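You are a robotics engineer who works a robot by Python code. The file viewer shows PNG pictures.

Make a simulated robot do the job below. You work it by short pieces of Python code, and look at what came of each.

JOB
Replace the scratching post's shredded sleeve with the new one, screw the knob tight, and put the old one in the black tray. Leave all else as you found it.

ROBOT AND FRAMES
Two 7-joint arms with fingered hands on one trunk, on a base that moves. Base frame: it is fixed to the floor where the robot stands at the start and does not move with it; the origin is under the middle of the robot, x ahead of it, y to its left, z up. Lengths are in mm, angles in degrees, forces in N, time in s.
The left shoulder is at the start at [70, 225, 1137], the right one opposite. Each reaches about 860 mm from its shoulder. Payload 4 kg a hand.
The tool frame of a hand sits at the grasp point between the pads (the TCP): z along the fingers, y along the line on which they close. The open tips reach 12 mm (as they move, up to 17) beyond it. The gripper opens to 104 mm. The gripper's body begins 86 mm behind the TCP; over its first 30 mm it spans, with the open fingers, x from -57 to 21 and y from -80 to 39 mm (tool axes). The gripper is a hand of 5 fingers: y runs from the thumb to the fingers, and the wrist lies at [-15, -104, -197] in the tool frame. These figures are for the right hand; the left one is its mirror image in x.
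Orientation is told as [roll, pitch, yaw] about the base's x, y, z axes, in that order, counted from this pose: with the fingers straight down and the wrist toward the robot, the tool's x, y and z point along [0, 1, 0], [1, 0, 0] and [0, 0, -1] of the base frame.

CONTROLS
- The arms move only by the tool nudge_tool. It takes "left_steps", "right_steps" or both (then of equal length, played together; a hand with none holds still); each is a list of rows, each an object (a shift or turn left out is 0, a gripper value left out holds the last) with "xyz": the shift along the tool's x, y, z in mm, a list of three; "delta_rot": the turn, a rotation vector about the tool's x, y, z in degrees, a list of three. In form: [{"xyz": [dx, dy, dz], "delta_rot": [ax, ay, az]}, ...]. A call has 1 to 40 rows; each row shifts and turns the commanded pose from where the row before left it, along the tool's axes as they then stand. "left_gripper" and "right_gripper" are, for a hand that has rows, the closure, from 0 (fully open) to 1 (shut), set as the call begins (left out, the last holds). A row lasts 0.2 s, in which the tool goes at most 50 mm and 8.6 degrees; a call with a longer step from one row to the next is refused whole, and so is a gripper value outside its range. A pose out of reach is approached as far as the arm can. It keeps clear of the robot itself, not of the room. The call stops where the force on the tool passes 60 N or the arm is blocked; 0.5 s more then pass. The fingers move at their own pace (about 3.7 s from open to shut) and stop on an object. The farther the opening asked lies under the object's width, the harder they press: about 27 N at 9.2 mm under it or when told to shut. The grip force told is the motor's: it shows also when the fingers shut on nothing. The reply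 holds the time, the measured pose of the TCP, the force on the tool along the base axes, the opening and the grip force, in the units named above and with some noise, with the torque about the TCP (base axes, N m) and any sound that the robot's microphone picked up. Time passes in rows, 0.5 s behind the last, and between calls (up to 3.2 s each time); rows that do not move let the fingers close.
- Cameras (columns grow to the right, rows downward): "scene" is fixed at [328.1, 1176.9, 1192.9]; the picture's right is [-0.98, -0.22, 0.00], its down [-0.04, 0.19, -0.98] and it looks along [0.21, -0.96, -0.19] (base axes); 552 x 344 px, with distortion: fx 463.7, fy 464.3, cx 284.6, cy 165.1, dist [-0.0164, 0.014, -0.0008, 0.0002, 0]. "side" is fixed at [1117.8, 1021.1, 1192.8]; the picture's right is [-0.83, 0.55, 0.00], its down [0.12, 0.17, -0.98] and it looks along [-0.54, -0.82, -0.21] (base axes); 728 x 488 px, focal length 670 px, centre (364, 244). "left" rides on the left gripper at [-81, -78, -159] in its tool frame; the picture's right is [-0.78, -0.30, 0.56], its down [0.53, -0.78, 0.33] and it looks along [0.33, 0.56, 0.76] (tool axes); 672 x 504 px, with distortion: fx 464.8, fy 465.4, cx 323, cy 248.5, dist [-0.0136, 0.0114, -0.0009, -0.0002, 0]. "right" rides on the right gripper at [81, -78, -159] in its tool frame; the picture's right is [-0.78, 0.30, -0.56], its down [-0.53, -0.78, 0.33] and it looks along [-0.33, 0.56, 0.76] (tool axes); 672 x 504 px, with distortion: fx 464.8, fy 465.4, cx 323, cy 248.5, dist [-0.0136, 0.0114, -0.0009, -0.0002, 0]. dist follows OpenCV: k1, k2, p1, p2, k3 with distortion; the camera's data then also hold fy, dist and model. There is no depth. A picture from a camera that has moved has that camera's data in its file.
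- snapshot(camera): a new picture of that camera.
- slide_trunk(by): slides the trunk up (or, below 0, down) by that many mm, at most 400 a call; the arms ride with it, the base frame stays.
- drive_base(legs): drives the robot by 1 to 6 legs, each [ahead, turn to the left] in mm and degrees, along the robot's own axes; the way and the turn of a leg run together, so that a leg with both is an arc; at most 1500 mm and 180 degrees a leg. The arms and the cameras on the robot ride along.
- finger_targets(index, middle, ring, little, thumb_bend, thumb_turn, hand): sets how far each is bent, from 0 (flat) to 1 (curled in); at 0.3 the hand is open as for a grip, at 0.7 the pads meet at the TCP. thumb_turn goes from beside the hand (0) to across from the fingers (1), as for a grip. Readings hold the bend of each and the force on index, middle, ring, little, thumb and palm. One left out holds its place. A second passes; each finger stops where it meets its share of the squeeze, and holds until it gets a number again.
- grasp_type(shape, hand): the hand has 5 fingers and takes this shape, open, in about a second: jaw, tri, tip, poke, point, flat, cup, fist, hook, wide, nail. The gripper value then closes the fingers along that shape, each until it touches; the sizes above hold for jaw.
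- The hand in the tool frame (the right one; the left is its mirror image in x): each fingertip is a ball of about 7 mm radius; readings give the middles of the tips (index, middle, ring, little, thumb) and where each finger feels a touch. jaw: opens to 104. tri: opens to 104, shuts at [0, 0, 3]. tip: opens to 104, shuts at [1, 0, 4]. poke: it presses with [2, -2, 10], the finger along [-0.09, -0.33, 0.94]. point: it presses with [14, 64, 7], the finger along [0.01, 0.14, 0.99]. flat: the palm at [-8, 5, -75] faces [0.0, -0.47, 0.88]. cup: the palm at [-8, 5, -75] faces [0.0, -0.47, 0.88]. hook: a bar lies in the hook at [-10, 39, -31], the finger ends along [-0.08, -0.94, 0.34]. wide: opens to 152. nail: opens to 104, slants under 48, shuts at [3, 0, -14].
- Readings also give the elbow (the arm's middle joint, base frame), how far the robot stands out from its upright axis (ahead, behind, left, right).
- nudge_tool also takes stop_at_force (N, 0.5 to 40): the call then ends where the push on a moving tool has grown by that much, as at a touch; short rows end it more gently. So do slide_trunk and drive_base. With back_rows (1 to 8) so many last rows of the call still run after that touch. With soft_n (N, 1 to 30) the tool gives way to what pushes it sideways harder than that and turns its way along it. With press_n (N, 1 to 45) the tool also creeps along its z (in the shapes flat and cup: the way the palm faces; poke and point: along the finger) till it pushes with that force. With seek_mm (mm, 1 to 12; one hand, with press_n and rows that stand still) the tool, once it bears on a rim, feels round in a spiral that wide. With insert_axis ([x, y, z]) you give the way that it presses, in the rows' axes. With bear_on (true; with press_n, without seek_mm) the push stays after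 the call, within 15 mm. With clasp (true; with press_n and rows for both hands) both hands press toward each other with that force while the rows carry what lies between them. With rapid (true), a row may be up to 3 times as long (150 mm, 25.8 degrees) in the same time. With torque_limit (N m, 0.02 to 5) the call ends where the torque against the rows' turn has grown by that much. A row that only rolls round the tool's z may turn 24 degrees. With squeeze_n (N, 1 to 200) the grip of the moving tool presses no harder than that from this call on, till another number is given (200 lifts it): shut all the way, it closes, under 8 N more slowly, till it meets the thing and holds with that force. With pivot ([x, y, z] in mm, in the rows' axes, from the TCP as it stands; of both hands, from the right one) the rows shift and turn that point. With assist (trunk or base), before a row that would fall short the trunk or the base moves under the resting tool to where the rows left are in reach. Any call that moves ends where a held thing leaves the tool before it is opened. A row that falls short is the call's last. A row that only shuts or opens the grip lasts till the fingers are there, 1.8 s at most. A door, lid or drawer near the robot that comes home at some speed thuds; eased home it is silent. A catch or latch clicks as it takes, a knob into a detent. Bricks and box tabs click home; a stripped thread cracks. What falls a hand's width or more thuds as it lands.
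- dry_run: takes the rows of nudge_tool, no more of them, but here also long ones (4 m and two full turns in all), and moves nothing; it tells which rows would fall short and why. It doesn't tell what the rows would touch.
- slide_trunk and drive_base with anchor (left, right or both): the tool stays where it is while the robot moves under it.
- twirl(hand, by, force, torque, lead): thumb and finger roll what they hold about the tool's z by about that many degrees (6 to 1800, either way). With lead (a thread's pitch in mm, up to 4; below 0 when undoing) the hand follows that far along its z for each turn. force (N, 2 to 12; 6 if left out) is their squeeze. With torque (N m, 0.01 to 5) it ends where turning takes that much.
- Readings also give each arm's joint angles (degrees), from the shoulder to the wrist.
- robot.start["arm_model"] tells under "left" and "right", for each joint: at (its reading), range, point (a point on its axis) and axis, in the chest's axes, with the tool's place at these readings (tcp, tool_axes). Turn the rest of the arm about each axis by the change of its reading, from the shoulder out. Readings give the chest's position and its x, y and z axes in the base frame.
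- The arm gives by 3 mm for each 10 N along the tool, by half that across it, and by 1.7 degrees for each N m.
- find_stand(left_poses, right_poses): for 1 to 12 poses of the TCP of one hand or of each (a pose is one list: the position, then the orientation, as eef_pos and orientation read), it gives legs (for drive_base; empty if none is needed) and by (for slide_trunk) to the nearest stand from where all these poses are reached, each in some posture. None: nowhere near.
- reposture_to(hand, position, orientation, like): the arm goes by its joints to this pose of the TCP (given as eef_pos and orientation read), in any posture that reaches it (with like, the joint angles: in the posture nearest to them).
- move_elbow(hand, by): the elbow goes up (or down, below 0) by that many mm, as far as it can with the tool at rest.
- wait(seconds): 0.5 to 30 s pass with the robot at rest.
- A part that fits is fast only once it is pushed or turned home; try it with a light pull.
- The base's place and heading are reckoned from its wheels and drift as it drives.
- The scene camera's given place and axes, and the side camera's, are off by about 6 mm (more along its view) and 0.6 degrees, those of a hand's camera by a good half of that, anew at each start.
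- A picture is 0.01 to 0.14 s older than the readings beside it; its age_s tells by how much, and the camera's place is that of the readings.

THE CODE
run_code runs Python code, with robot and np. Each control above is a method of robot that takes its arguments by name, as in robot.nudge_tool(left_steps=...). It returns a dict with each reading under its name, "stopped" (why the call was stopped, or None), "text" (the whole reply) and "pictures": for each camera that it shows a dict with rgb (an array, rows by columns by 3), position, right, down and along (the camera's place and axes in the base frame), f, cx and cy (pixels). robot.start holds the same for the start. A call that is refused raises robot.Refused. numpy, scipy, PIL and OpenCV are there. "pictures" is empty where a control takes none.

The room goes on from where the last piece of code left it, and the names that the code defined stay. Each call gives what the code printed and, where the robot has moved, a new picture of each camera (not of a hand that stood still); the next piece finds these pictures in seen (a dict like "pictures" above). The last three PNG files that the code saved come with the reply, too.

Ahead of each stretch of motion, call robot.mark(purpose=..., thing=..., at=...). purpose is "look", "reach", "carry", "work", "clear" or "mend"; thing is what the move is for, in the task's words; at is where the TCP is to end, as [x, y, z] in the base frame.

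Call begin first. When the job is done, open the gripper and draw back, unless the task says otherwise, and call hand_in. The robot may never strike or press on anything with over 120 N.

Request:
begin()

```text
The code runs in /workdir/runs/start0.
clock: 0.0
left_eef_pos: [493.4, 357.2, 1051.9]
left_orientation: [0.0, 0.0, 0.0]
left_contact_force: [0.1, 1.1, 0.1]
left_wrist_torque: [0.0, 0.02, -0.02]
left_width: 103.7
left_gripper_force: 0.1
left_shape: jaw
left_bend: [0.3, 0.3, 0.3, 0.3, 0.3, 0.97]
left_finger forces: [0.0, 0.1, 0.0, 0.0, 0.1, 0.1]
left_fingertips: [[-5.5, 57.4, 3.2], [10.6, 58.8, 4.1], [28.4, 60.0, 0.4], [43.3, 57.3, -18.8], [-0.5, -59.1, 2.0]]
left_joint angles: [45.6, 52.2, -5.2, 116.9, 57.5, -110.2, 25.7]
left_elbow: [231.3, 485.6, 1006.5]
right_eef_pos: [427.6, -110.4, 989.2]
right_orientation: [0.0, 0.1, 0.0]
right_contact_force: [0.7, 0.1, -0.1]
right_wrist_torque: [0.02, 0.0, 0.0]
right_width: 103.9
right_gripper_force: 0.0
right_shape: jaw
right_bend: [0.3, 0.3, 0.3, 0.3, 0.3, 0.97]
right_finger forces: [0.1, 0.0, 0.1, 0.0, 0.1, 0.0]
right_fingertips: [[5.1, 58.6, 2.9], [-11.3, 60.0, 4.3], [-28.3, 59.7, 0.4], [-43.1, 56.9, -19.1], [-0.5, -58.6, 2.2]]
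right_joint angles: [68.2, 35.1, -55.9, 136.3, 51.2, -115.2, 77.6]
right_elbow: [333.9, -403.5, 1042.6]
trunk travel left (down, up): [-632.0, 308.0]
robot x, y, heading: [-0.4, 0.0, 0.1]
stands out: [570.0, 270.0, 564.0, 478.0]
chest position: [-0.8, 0.2, 1136.6]
chest axes: [[1.0, 0.0, -0.0002], [0.0, 1.0, -0.0001], [0.0002, 0.0001, 1.0]]
at 0 s; pictures: scene, right, left, side
```

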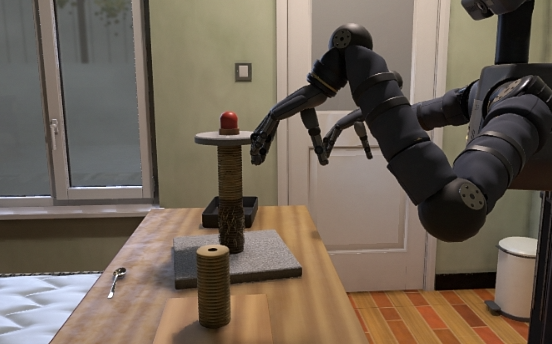

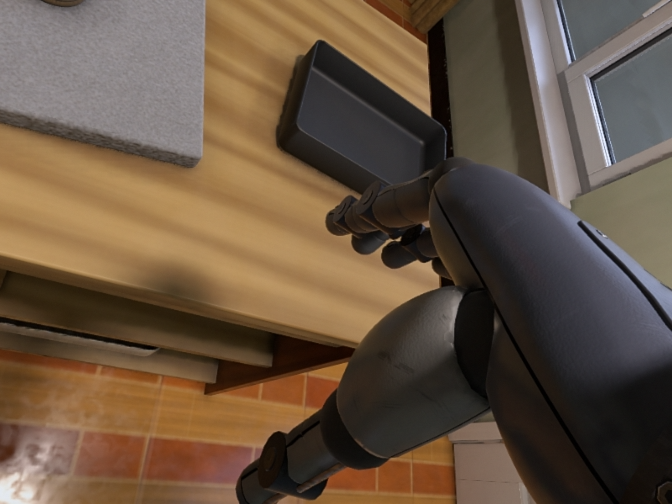

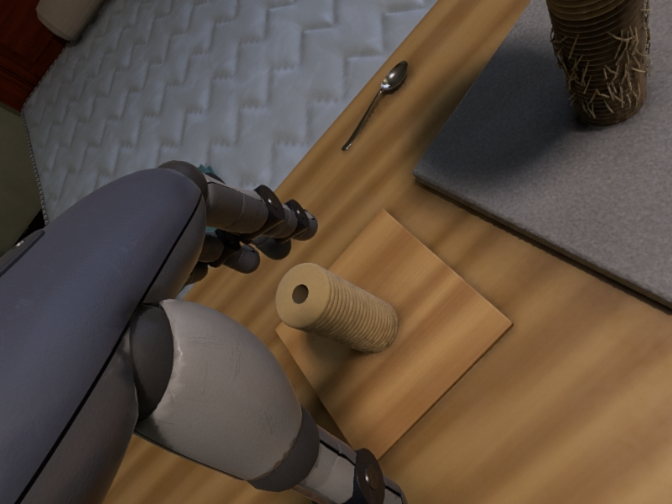

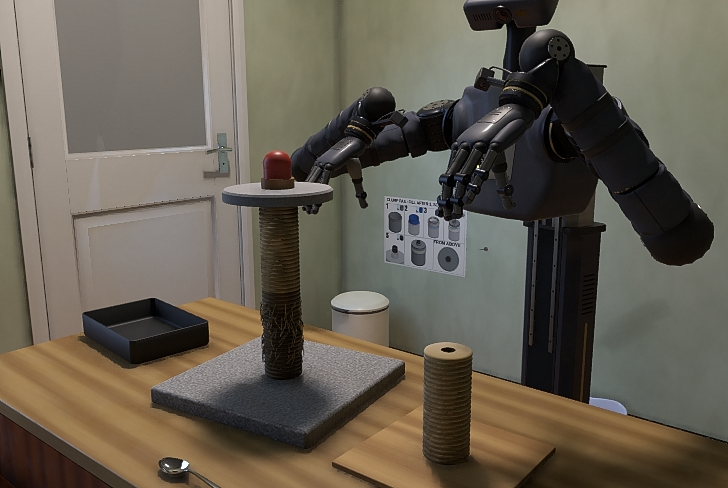

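```python
from PIL import Image
import pickle, json
P=robot.start['pictures']
print(robot.start.keys())
for k,v in P.items():
    print(k,{a:(b if a!='rgb' else b.shape) for a,b in v.items()})
print(json.dumps(robot.start['arm_model']))
def crop(p,box,s,name):
    im=Image.fromarray(p['rgb'] if isinstance(p,dict) else p).crop(box)
    im=im.resize((int(im.width*s),int(im.height*s)),Image.LANCZOS); im.save(name)
crop(P['side'],(200,130,360,400),5,'a.png')
crop(P['side'],(375,185,480,285),10,'b.png')
crop(P['scene'],(160,95,320,344),5,'c.png')
```

```text
dict_keys(['stopped', 'text', 'clock', 'left_eef_pos', 'left_orientation', 'left_contact_force', 'left_wrist_torque', 'left_width', 'left_gripper_force', 'left_shape', 'left_bend', 'left_finger forces', 'left_fingertips', 'left_joint angles', 'left_elbow', 'right_eef_pos', 'right_orientation', 'right_contact_force', 'right_wrist_torque', 'right_width', 'right_gripper_force', 'right_shape', 'right_bend', 'right_finger forces', 'right_fingertips', 'right_joint angles', 'right_elbow', 'trunk travel left (down, up)', 'robot x, y, heading', 'stands out', 'chest position', 'chest axes', 'pictures', 'arm_model'])
scene {'position': array([ 328.1, 1176.9, 1192.9]), 'right': array([-0.9764, -0.2158,  0.    ]), 'down': array([-0.0415,  0.1878, -0.9813]), 'along': array([ 0.2117, -0.9582, -0.1923]), 'f': 463.7, 'cx': 284.6, 'cy': 165.1, 'fy': 464.3, 'dist': array([-0.0164,  0.014 , -0.0008,  0.0002,  0.    ]), 'model': 'radial', 'age_s': 0.09, 'rgb': (344, 552, 3)}
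right {'position': array([ 348.2,  -29.9, 1148.8]), 'right': array([ 0.296 , -0.7765,  0.5562]), 'down': array([-0.7766, -0.5347, -0.3332]), 'along': array([ 0.5562, -0.3334, -0.7612]), 'f': 464.8, 'cx': 323.0, 'cy': 248.5, 'fy': 465.4, 'dist': array([-0.0136,  0.0114, -0.0009, -0.0002,  0.    ]), 'model': 'radial', 'age_s': 0.092, 'rgb': (504, 672, 3)}
left {'position': array([ 415.9,  276.7, 1211.3]), 'right': array([-0.2965, -0.7765, -0.556 ]), 'down': array([-0.7776,  0.5343, -0.3314]), 'along': array([ 0.5545,  0.3341, -0.7622]), 'f': 464.8, 'cx': 323.0, 'cy': 248.5, 'fy': 465.4, 'dist': array([-0.0136,  0.0114, -0.0009, -0.0002,  0.    ]), 'model': 'radial', 'age_s': 0.104, 'rgb': (504, 672, 3)}
side {'position': array([1117.8, 1021.1, 1192.8]), 'right': array([-0.8339,  0.5519,  0.    ]), 'down': array([ 0.1153,  0.1742, -0.9779]), 'along': array([-0.5397, -0.8155, -0.2089]), 'f': 670.4, 'cx': 364.0, 'cy': 244.0, 'age_s': 0.095, 'rgb': (488, 728, 3)}
{"left": {"at": [45.61, 52.18, -5.16, 116.94, 57.46, -110.18, 25.71], "range": [[-66.0, 170.0], [-23.0, 147.0], [-147.0, 147.0], [2.0, 144.0], [-164.0, 164.0], [-115.0, 115.0], [-172.0, 172.0]], "point": [[69.8, 154.9, 0.1], [69.8, 224.9, 0.1], [113.2, 303.1, -42.4], [229.4, 484.5, -128.2], [290.4, 457.7, -52.0], [389.0, 371.8, 113.4], [422.1, 371.9, 69.5]], "axis": [[0.0, -1.0, -0.0001], [0.6995, -0.0001, 0.7147], [-0.4382, -0.79, 0.4288], [0.4994, -0.6106, -0.6146], [-0.4677, 0.4072, -0.7845], [-0.3463, -0.901, -0.2612], [-0.6019, -0.0001, 0.7986]], "slides": [false, false, false, false, false, false, false], "tcp": [493.4, 356.9, -83.9], "tool_axes": [[-0.0001, 1.0, 0.0001], [1.0, 0.0001, 0.0001], [0.0001, 0.0001, -1.0]]}, "right": {"at": [68.24, 35.14, -55.89, 136.34, 51.2, -115.17, 77.57], "range": [[-66.0, 170.0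], [-23.0, 147.0], [-147.0, 147.0], [2.0, 144.0], [-164.0, 164.0], [-115.0, 115.0], [-172.0, 172.0]], "point": [[69.8, -155.1, 0.1], [69.8, -225.1, 0.1], [145.0, -282.1, -30.0], [333.5, -401.5, -93.1], [343.4, -312.0, -47.0], [322.2, -125.7, 49.4], [355.3, -125.7, 5.5]], "axis": [[0.0, -1.0, -0.0001], [-0.3706, 0.0001, -0.9288], [0.7595, -0.5755, -0.3031], [0.0071, -0.4587, 0.8886], [-0.1005, 0.8838, 0.457], [0.7798, -0.2153, 0.5878], [0.6019, 0.0002, -0.7986]], "slides": [false, false, false, false, false, false, false], "tcp": [426.7, -110.6, -147.9], "tool_axes": [[-0.0001, 1.0, 0.0002], [1.0, 0.0001, 0.0001], [0.0001, 0.0002, -1.0]]}}
at 0 s; pictures: a.png, b.png, c.png
```

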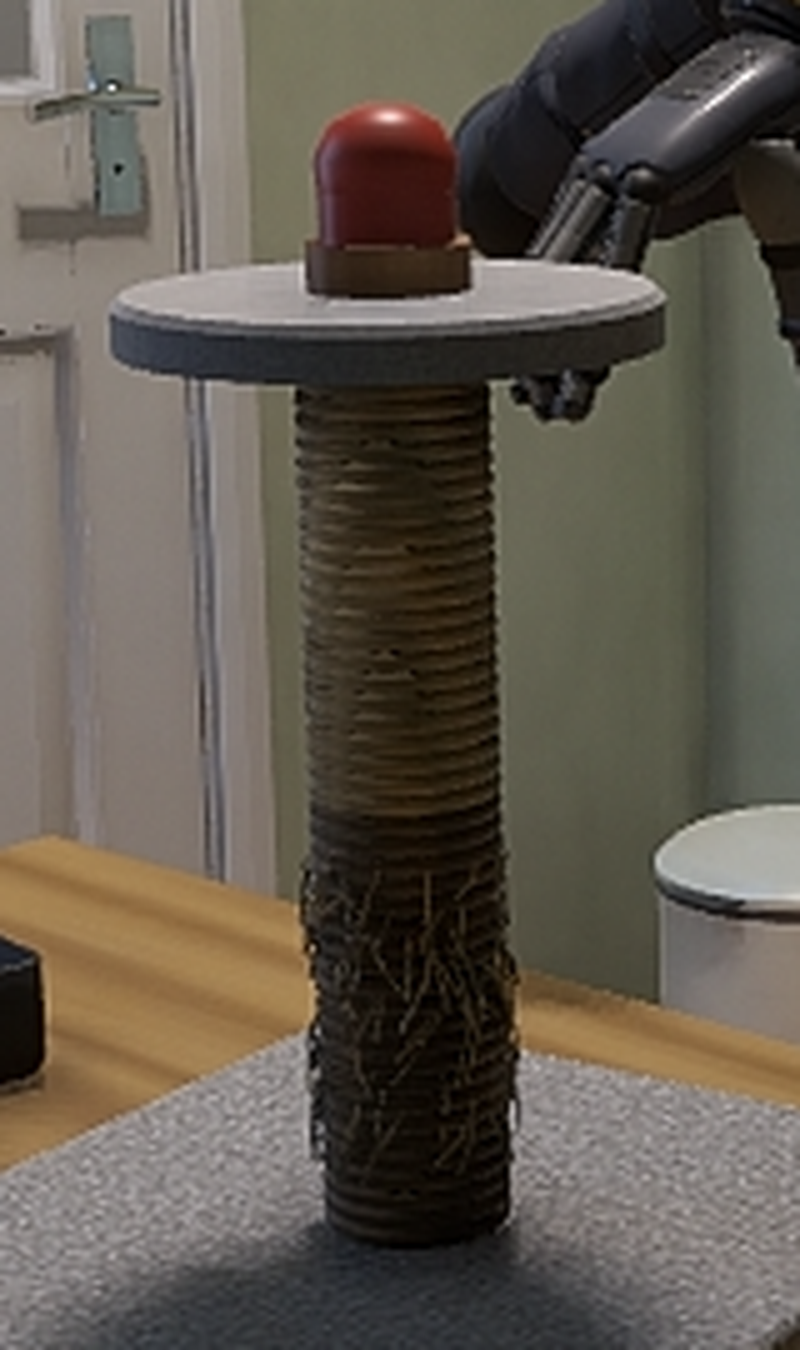

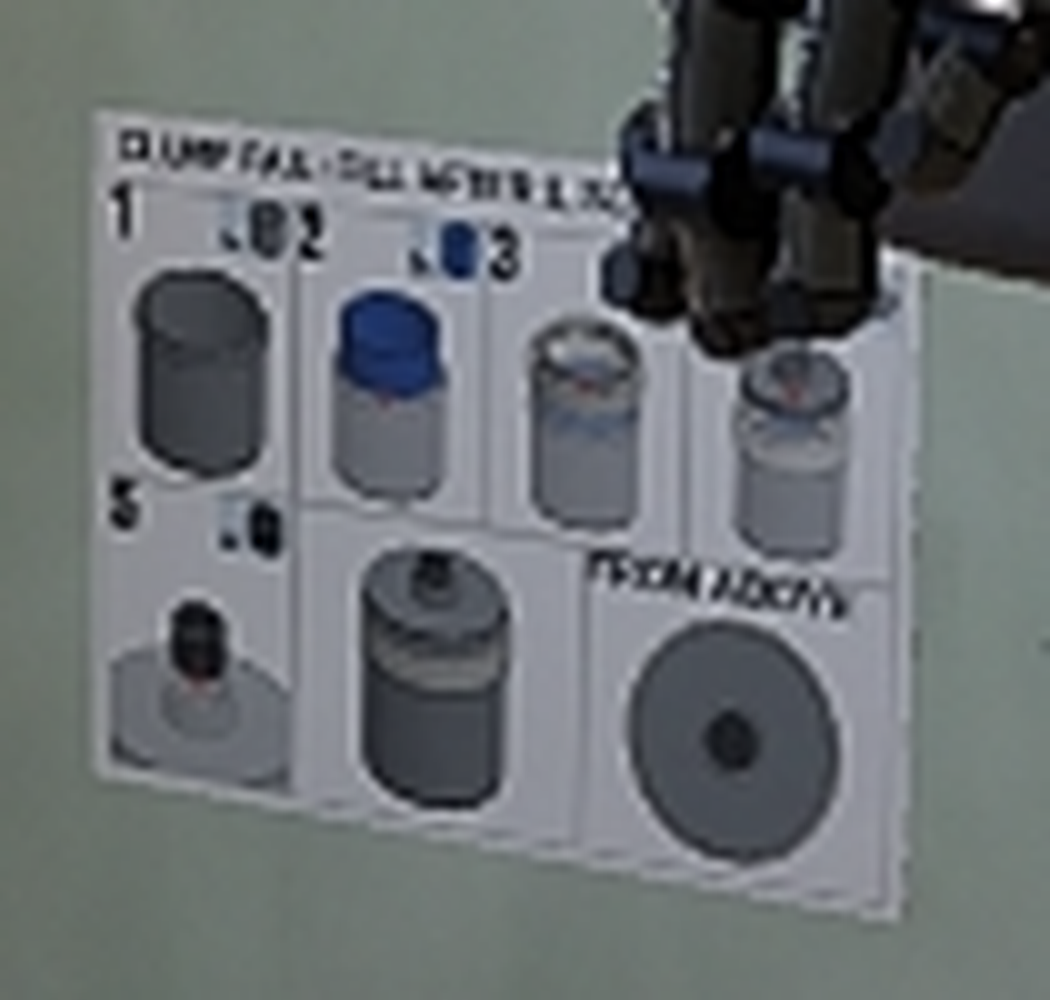

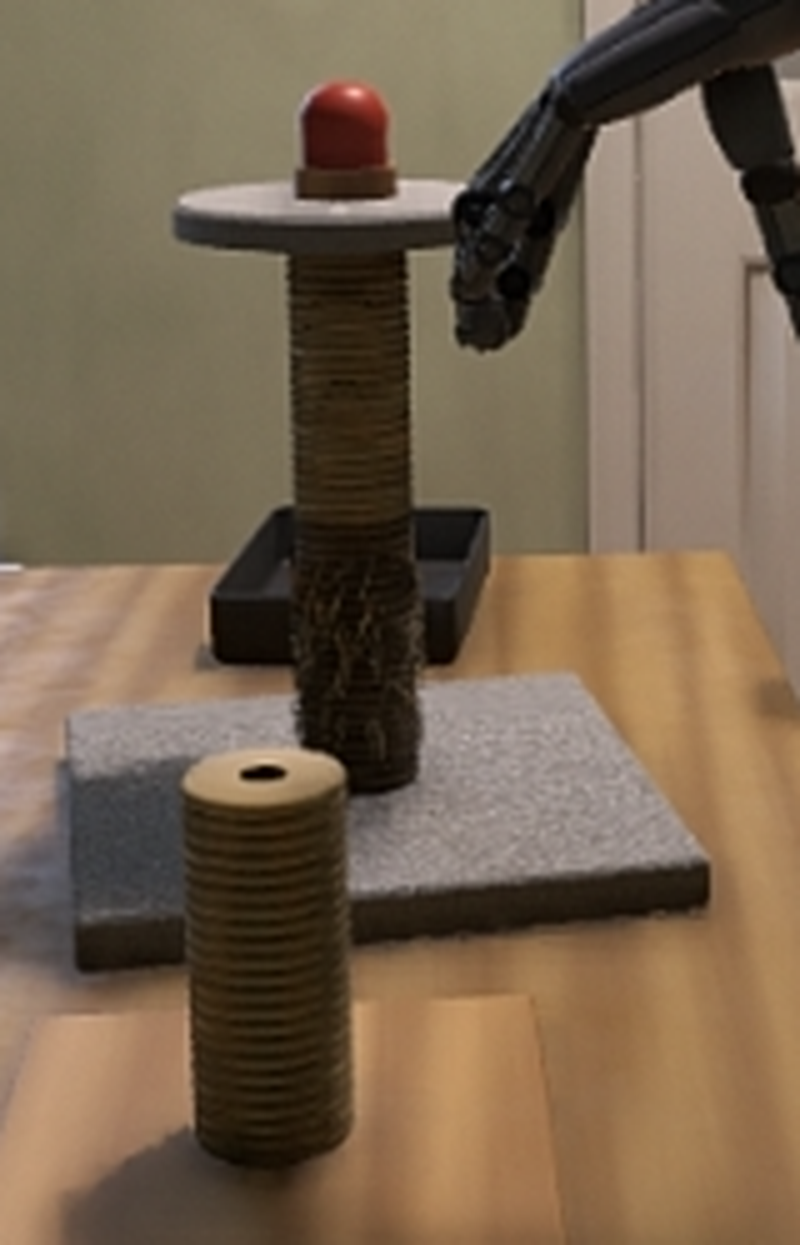

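```python
import cv2
from scipy.spatial.transform import Rotation as Rot
from PIL import ImageDraw
def K(p): return np.array([[p['f'],0,p['cx']],[0,p.get('fy',p['f']),p['cy']],[0,0,1.]])
def Rc(p):
    M=np.array([p['right'],p['down'],p['along']],float)
    u,s,vt=np.linalg.svd(M); return u@vt
def ray(p,u,v):
    d=p.get('dist',np.zeros(5))
    x=cv2.undistortPoints(np.array([[[u,v]]],float),K(p),np.array(d,float))[0,0]
    r=Rc(p).T@np.array([x[0],x[1],1]); return np.array(p['position'],float), r/np.linalg.norm(r)
def proj(p,X):
    X=np.atleast_2d(X).astype(float); c=(X-np.array(p['position']))@Rc(p).T
    x=c[:,0]/c[:,2]; y=c[:,1]/c[:,2]
    k1,k2,p1,p2,k3=p.get('dist',np.zeros(5)); r2=x*x+y*y
    f=1+k1*r2+k2*r2**2+k3*r2**3
    xd=x*f+2*p1*x*y+p2*(r2+2*x*x); yd=y*f+p1*(r2+2*y*y)+2*p2*x*y
    return np.c_[p['f']*xd+p['cx'],p.get('fy',p['f'])*yd+p['cy']]
def tri(*obs):
    A=np.zeros((3,3));b=np.zeros(3)
    rs=[ray(*o) for o in obs]
    for o,d in rs:
        M=np.eye(3)-np.outer(d,d);A+=M;b+=M@o
    X=np.linalg.solve(A,b)
    return X.round(1),[round(float(np.linalg.norm(np.cross(X-o,d))),1) for o,d in rs]
def onz(p,u,v,z):
    o,d=ray(p,u,v); return (o+d*(z-o[2])/d[2]).round(1)
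def snap(c,n=1):
    ps=[robot.snapshot(camera=c)['pictures'][c] for i in range(n)]
    p=dict(ps[-1]); p['rgb']=np.mean([q['rgb'].astype(float) for q in ps],0).round().astype(np.uint8)
    for k in ['position','right','down','along']: p[k]=np.mean([q[k] for q in ps],0)
    return p
def gcrop(p,box,s,name,step=10,gamma=1.0,pts=None):
    a=p['rgb']
    a=(255*(a/255.)**gamma).astype(np.uint8)
    im=Image.fromarray(a).crop(box); im=im.resize((int(im.width*s),int(im.height*s)),Image.BICUBIC)
    d=ImageDraw.Draw(im)
    for u in range((box[0]//step+1)*step,box[2],step):
        x=(u+0.5-box[0])*s; d.line([x,0,x,8],fill='yellow'); d.text((x-8,9),str(u),fill='yellow')
    for v in range((box[1]//step+1)*step,box[3],step):
        y=(v+0.5-box[1])*s; d.line([0,y,8,y],fill='yellow'); d.text((10,y-5),str(v),fill='yellow')
    if pts is not None:
        for u,v in pts:
            x=(u+0.5-box[0])*s;y=(v+0.5-box[1])*s; d.ellipse([x-1,y-1,x+1,y+1],fill='cyan')
    im.save(name)
S0={c:snap(c,6) for c in ['scene','side','left','right']}
print(robot.snapshot(camera='side')['text'])
gcrop(S0['side'],(215,140,345,240),8,'a.png',gamma=.8)
gcrop(S0['scene'],(185,100,275,170),11,'b.png',gamma=.8)
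gcrop(S0['left'],(250,0,672,470),2.5,'c.png',step=20,gamma=.7)
```

```text
taken
at 0 s; pictures: a.png, b.png, c.png
```

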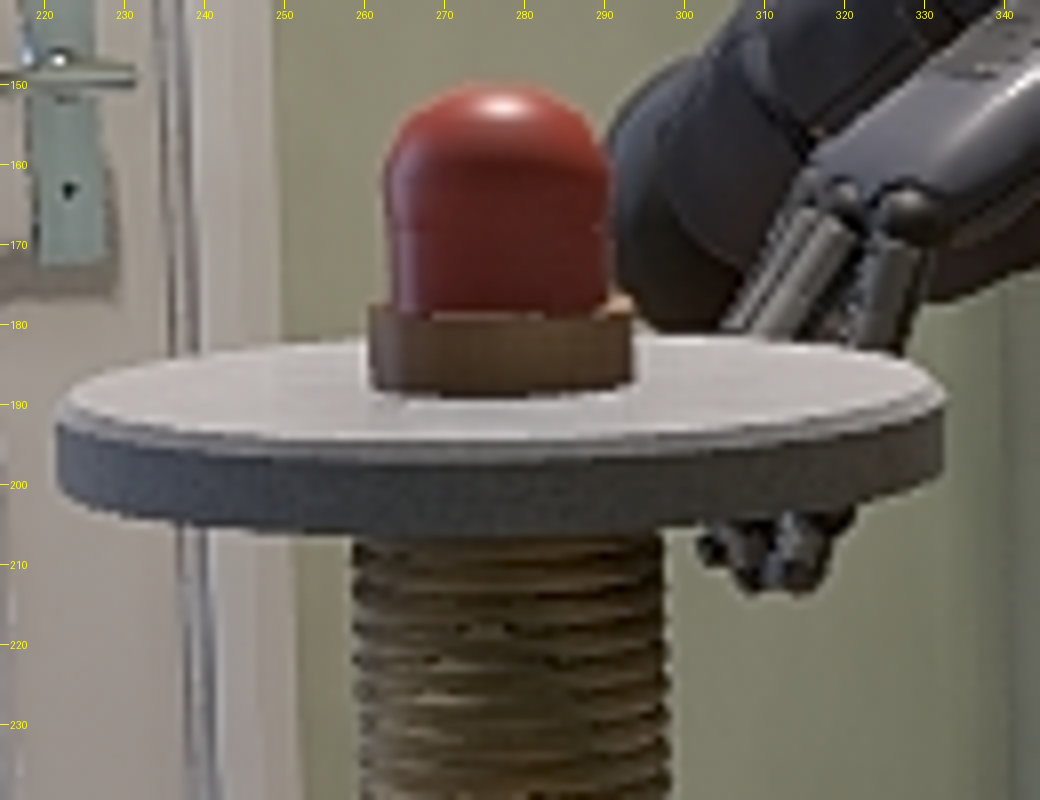

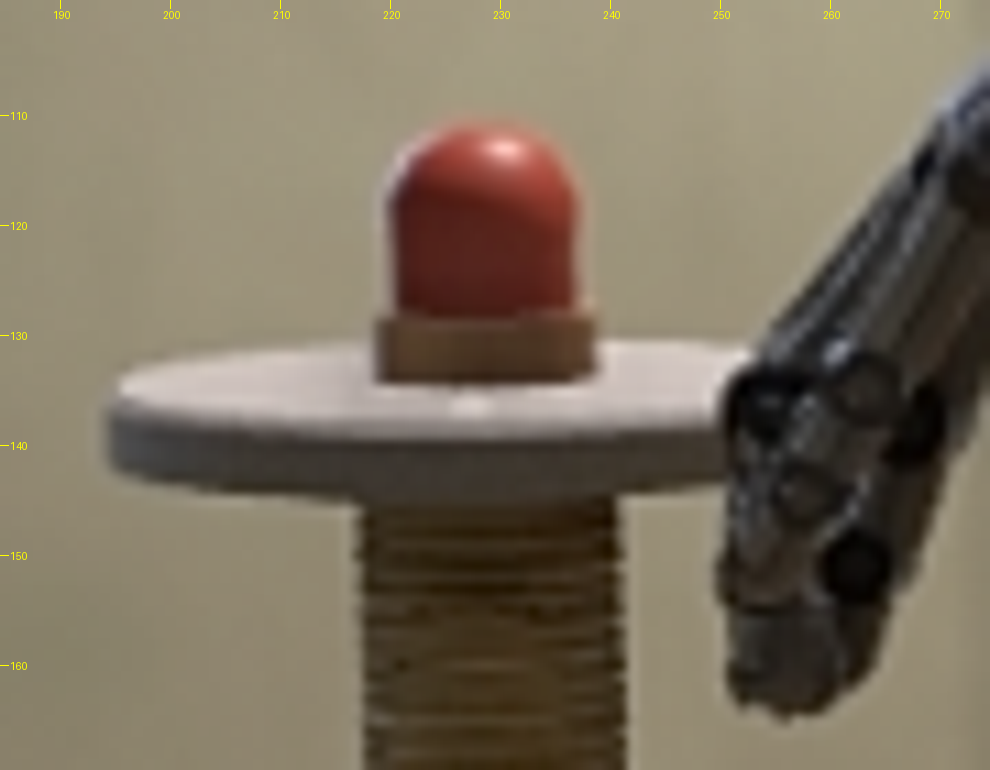

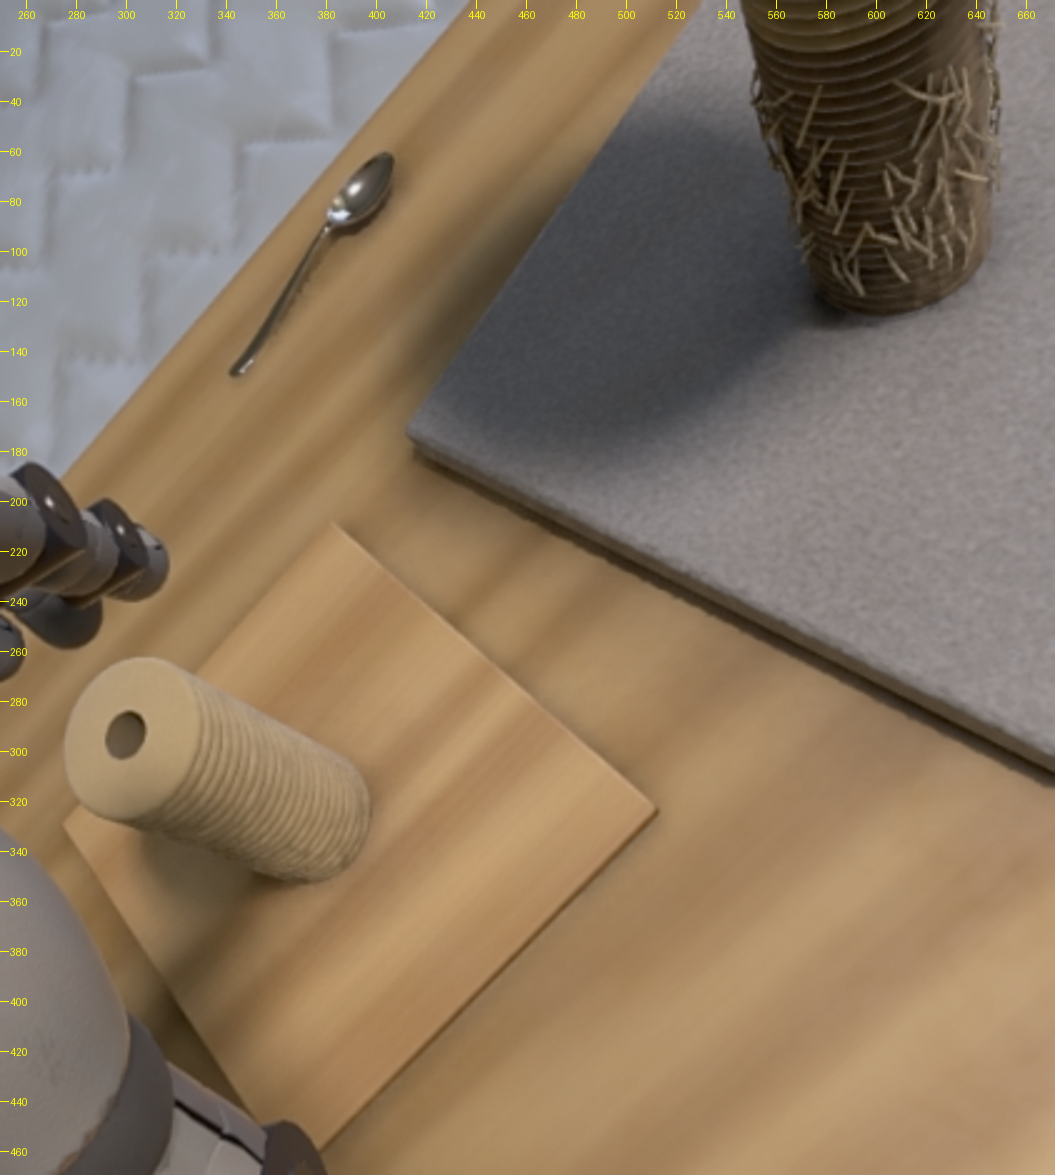

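```python
gcrop(S0['side'],(70,280,420,488),4,'a.png',gamma=.7)
gcrop(S0['side'],(320,320,580,488),5,'b.png',gamma=.7)
gcrop(S0['scene'],(90,185,370,344),5,'c.png',gamma=.7)
```

```text
at 0 s; pictures: a.png, b.png, c.png
```

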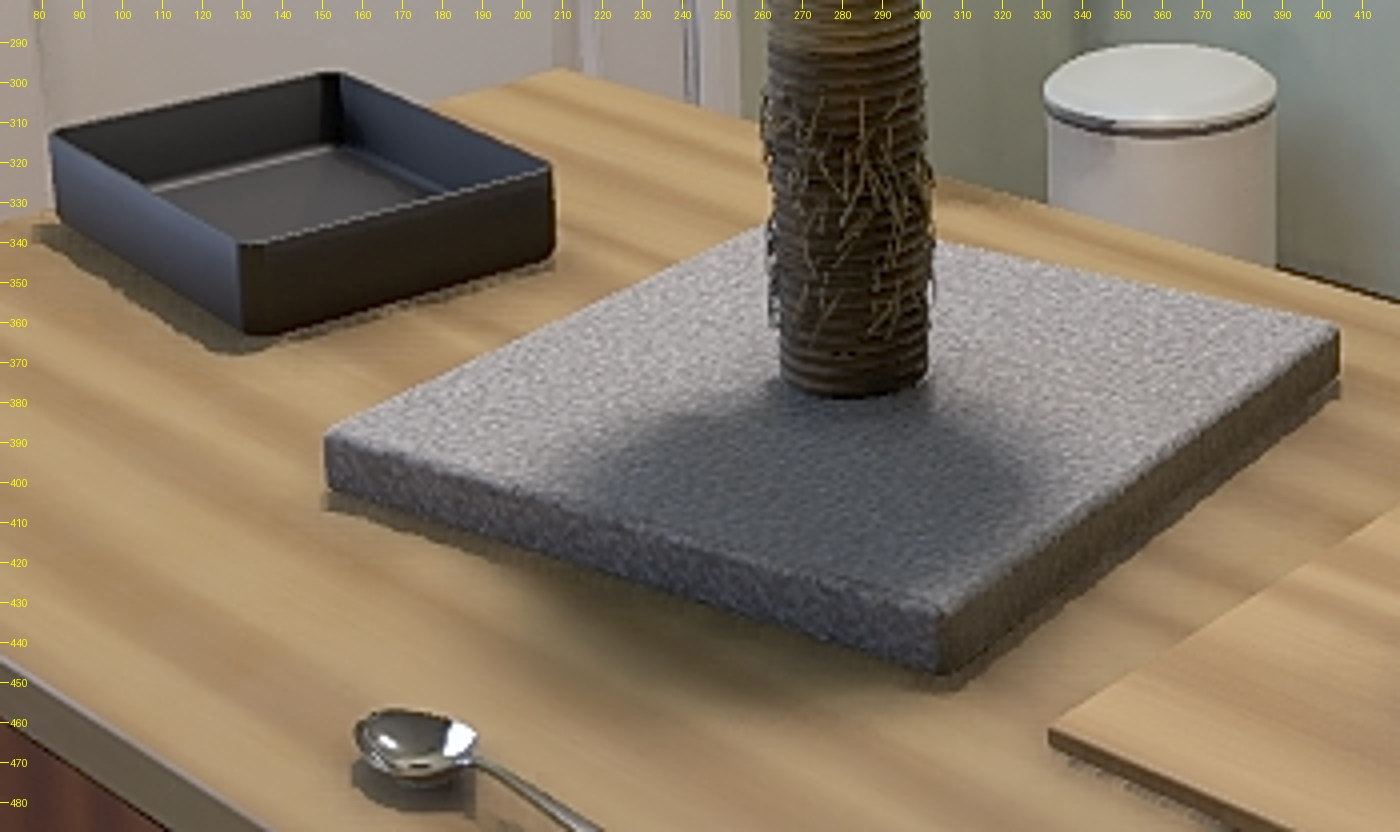

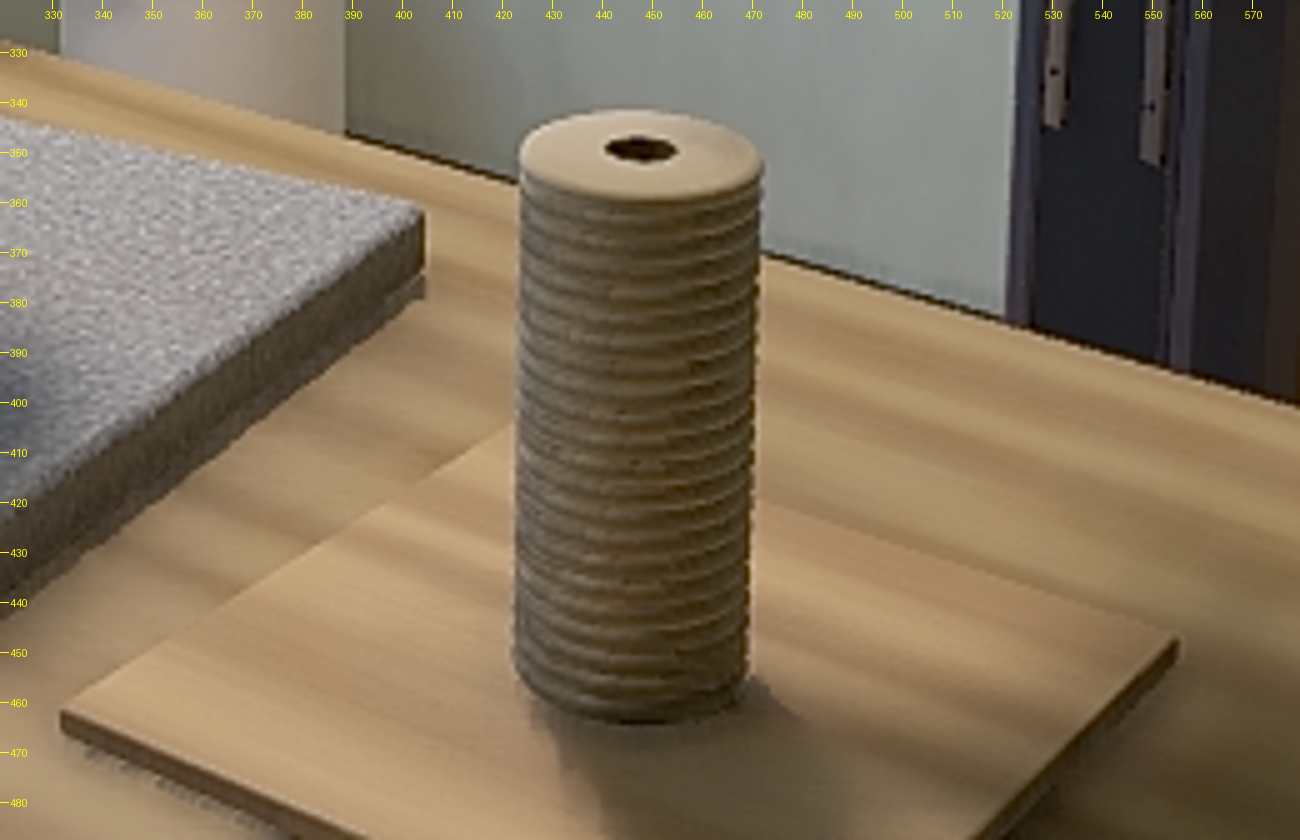

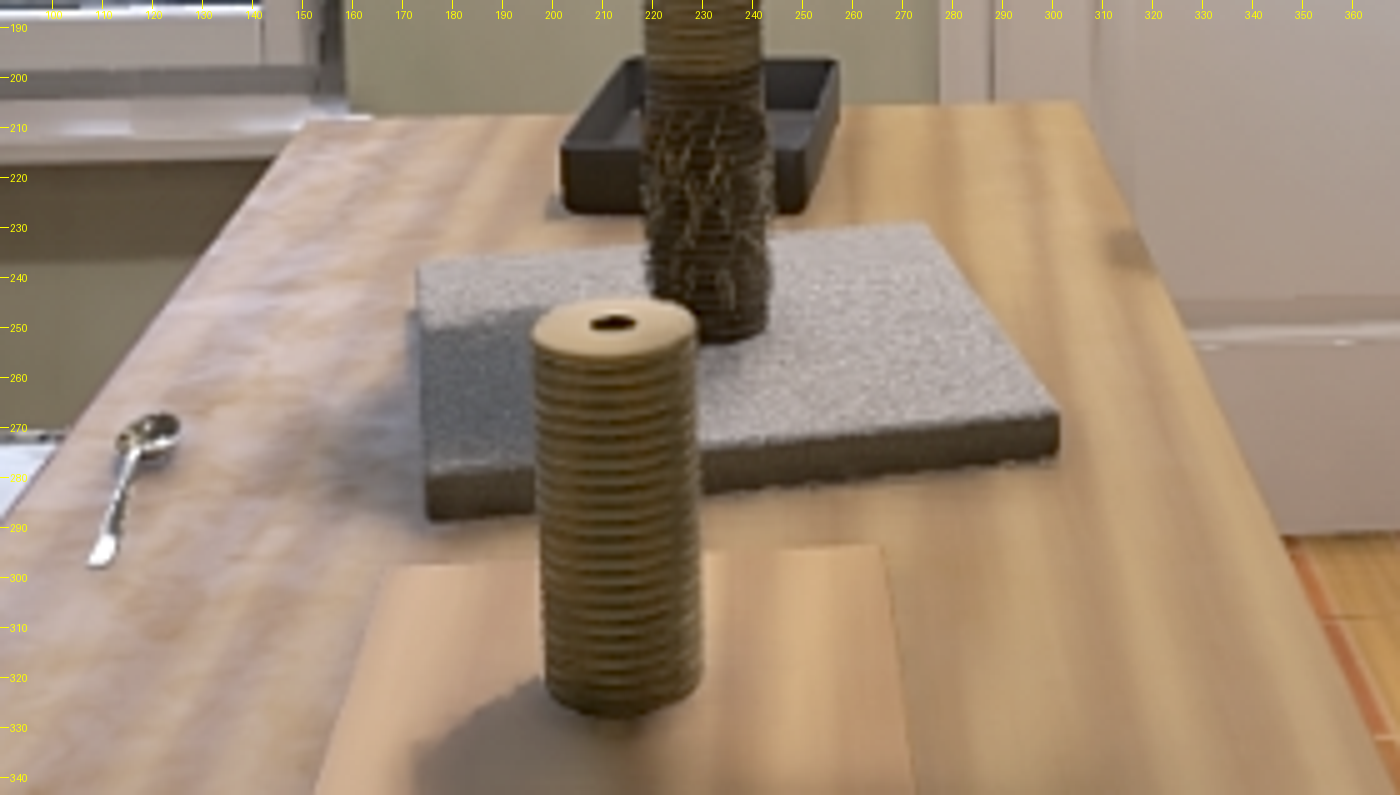

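```python
gcrop(S0['right'],(0,0,470,380),3,'a.png',step=20,gamma=.7)
```

```text
at 0 s; pictures: a.png
```

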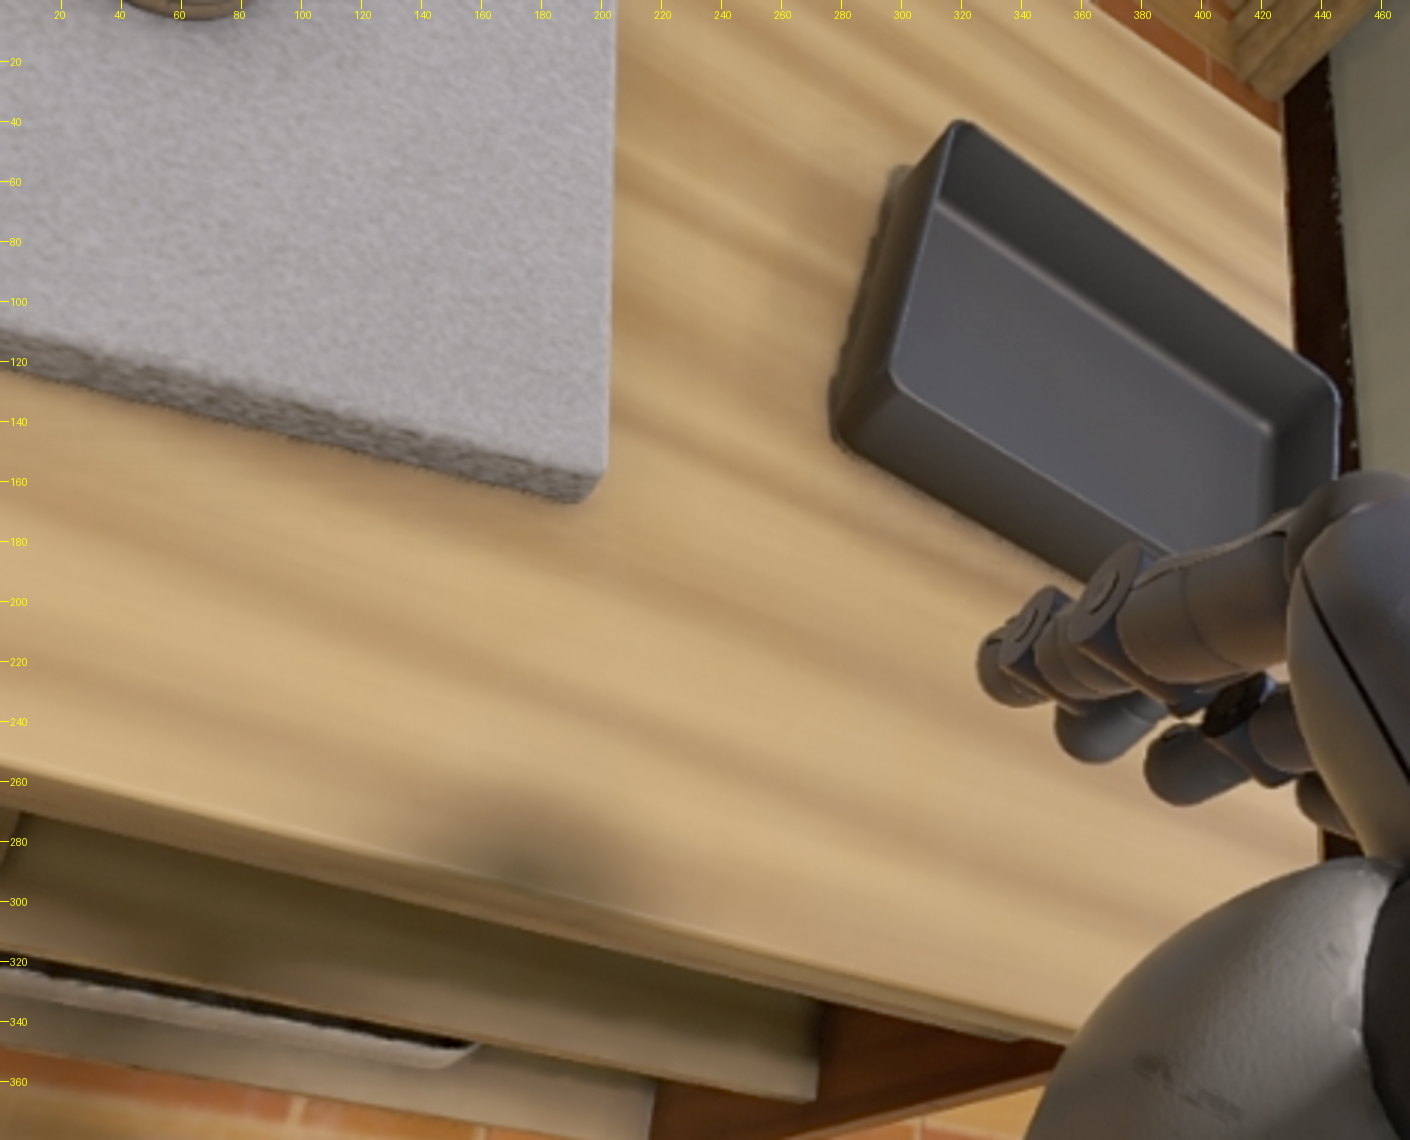

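```python
from scipy.optimize import least_squares
OBS={
'hole':dict(side=(447.4,349.3),scene=(211.9,249.0),left=(299.5,293.1)),
'bA':dict(side=(331.4,461.5),scene=(167,297.5),left=(383,208)),
'bB':dict(scene=(265.5,293.5),left=(512,322.5)),
'E':dict(side=(305,432),scene=(174.5,279),left=(412,172)),
'F':dict(side=(404.3,360.5),scene=(301.5,266.5)),
'G':dict(side=(150.3,387),scene=(172.8,237)),
'H':dict(scene=(275,229),right=(201.5,156.5)),
't1':dict(side=(131,340.5),scene=(201.8,214),right=(318.5,40)),
't2':dict(side=(207,321),scene=(250,214.5),right=(296.5,126)),
't3':dict(side=(82,313),scene=(214.5,196),right=(444,128)),
't4':dict(side=(152,297.3),scene=(257,196.3)),
'T1':dict(side=(209,296),scene=(305,205)),
'T2':dict(scene=(151,208),right=(426.5,44)),
'knob':dict(side=(276.6,149.8),scene=(228.4,110.3)),
'sp':dict(left=(343,149),scene=(109,298)),
}
for k,o in OBS.items(): print(k,tri(*[(S0[c],*uv) for c,uv in o.items()]))
R0=np.array([[0,1,0],[1,0,0],[0,0,-1.]]).T
def RO(o): return Rot.from_euler('xyz',o,degrees=True).as_matrix()@R0
def OR(R): return Rot.from_matrix(R@R0.T).as_euler('xyz',degrees=True)
st=robot.start
def tipsw(r,h): return np.array(r[h+'_eef_pos'])+np.array(r[h+'_fingertips'])@RO(r[h+'_orientation']).T
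for h in ['left','right']:
    print(h,proj(S0[h],tipsw(st,h)).round(1))
allt=np.vstack([tipsw(st,'left'),tipsw(st,'right')])
print(proj(S0['side'],allt).round(1)); print(proj(S0['scene'],allt).round(1))
gcrop(S0['side'],(290,150,530,240),6,'a.png',gamma=.6,pts=proj(S0['side'],allt))
gcrop(S0['scene'],(240,115,390,185),9,'b.png',gamma=.6,pts=proj(S0['scene'],allt))
```

```text
hole (array([618.8, 450. , 897.8]), [6.5, 6.4, 0.6])
bA (array([743.4, 383.3, 758.7]), [6.2, 6.8, 1.4])
bB (array([555.1, 322.5, 750.3]), [2.2, 2.2])
E (array([750.8, 330.4, 775.2]), [7.5, 8.1, 1.5])
F (array([501.6, 210.3, 775.9]), [7.6, 7.6])
G (array([873.6,  88. , 774.7]), [9.0, 9.0])
H (array([629.2, -40.9, 766.3]), [5.3, 5.3])
t1 (array([858.9, -77.3, 793.4]), [8.3, 12.2, 5.0])
t2 (array([ 716.6, -102.6,  793.6]), [8.7, 11.9, 4.5])
t3 (array([ 896.9, -288.9,  792.7]), [7.6, 13.1, 7.4])
t4 (array([ 753.1, -311.2,  791.2]), [10.0, 10.0])
T1 (array([ 600.8, -398.7,  746.3]), [11.1, 11.1])
T2 (array([1127.5, -250.1,  741.5]), [9.5, 9.5])
knob (array([ 689.2,  147.8, 1117.4]), [6.9, 6.9])
sp (array([872.1, 397.2, 745.4]), [3.5, 3.5])
left [[306.7 225.8]
 [282.2 242.2]
 [250.7 256.9]
 [202.5 265. ]
 [387.1 485.8]]
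right [[341.4 222.4]
 [365.5 239.5]
 [395.2 255.4]
 [443.4 263.1]
 [263.1 480.8]]
[[442.6 212.8]
 [449.8 215.3]
 [458.3 214.4]
 [468.4 200.7]
 [508.9 204.9]
 [315.1 209.5]
 [310.4 209.2]
 [306.3 206.1]
 [303.8 195.4]
 [363.8 203.7]]
[[263.5 152.9]
 [260.5 154.8]
 [257.2 154.4]
 [256.2 145.1]
 [325.2 155. ]
 [328.2 149.2]
 [328.4 148.8]
 [329.2 146.6]
 [331.  139.2]
 [370.6 150. ]]
at 0 s; pictures: a.png, b.png
```

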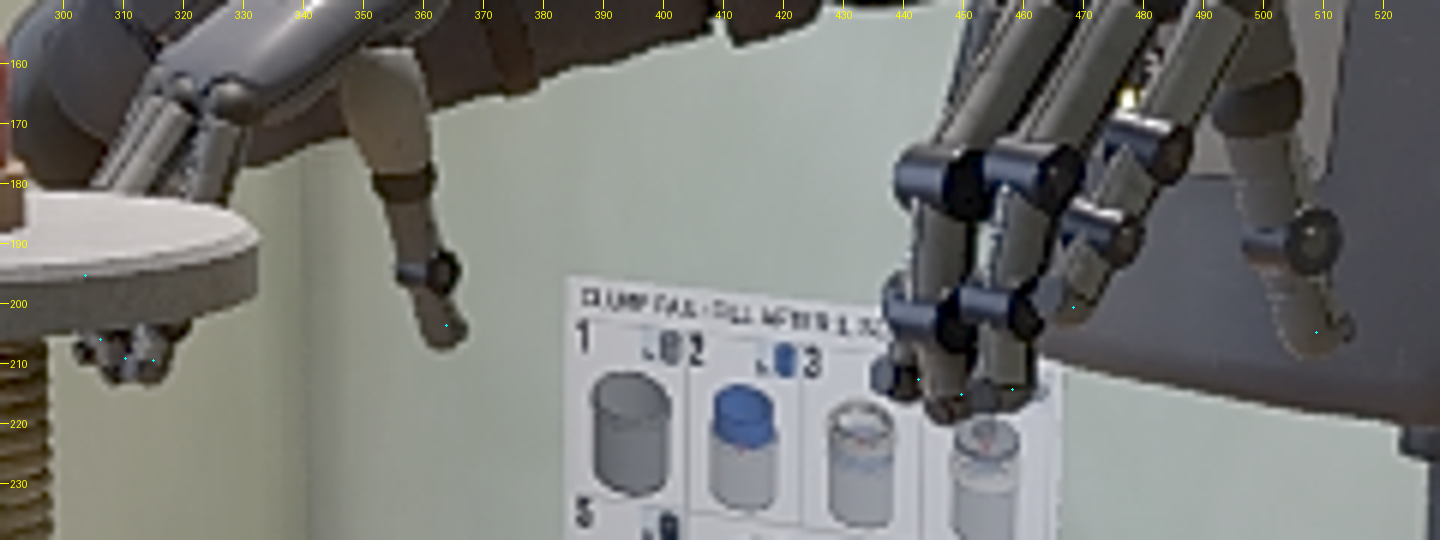

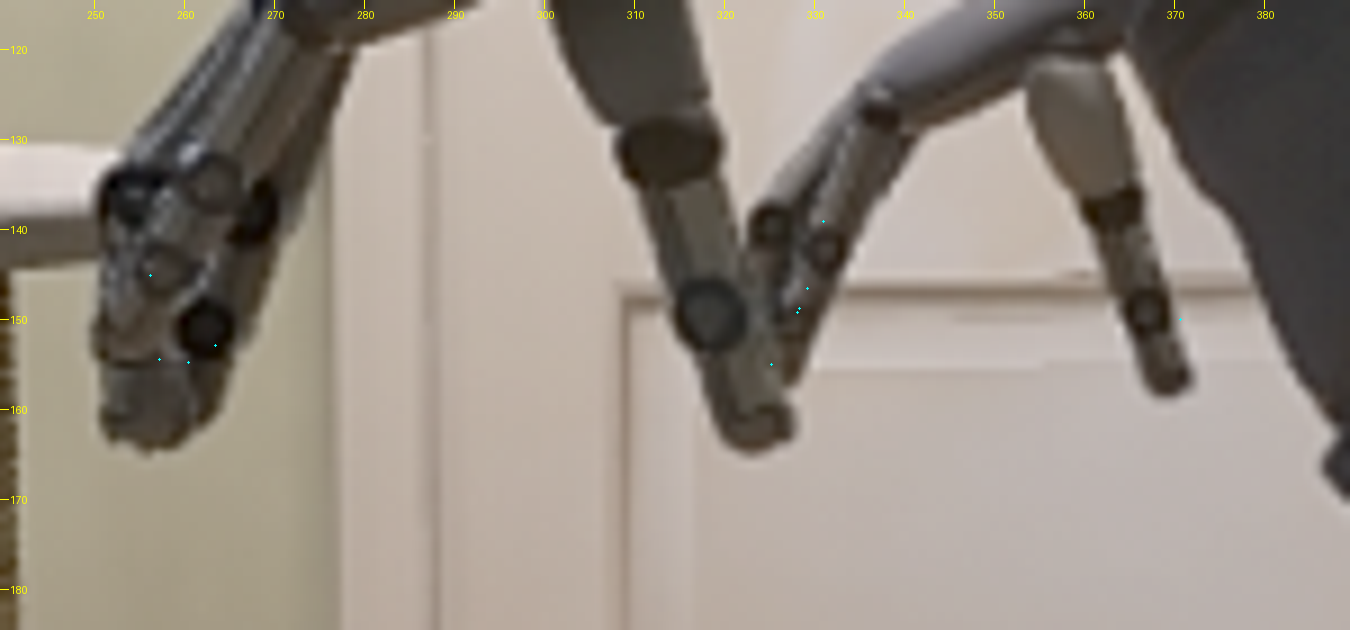

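```python
def ballpts(p,X,r=7):
    out=[]
    for x in np.atleast_2d(X):
        d=x-np.array(p['position']);d/=np.linalg.norm(d);a=np.cross(d,[0,0,1]);a/=np.linalg.norm(a);b=np.cross(d,a)
        t=np.linspace(0,2*np.pi,24,endpoint=False)
        out.append(proj(p,np.vstack([x,x+r*(np.outer(np.cos(t),a)+np.outer(np.sin(t),b))])))
    return np.vstack(out)
gcrop(S0['left'],(170,170,430,504),4,'a.png',gamma=.6,pts=ballpts(S0['left'],tipsw(st,'left')))
gcrop(S0['right'],(220,170,480,504),4,'b.png',gamma=.6,pts=ballpts(S0['right'],tipsw(st,'right')))
```

```text
at 0 s; pictures: a.png, b.png
```

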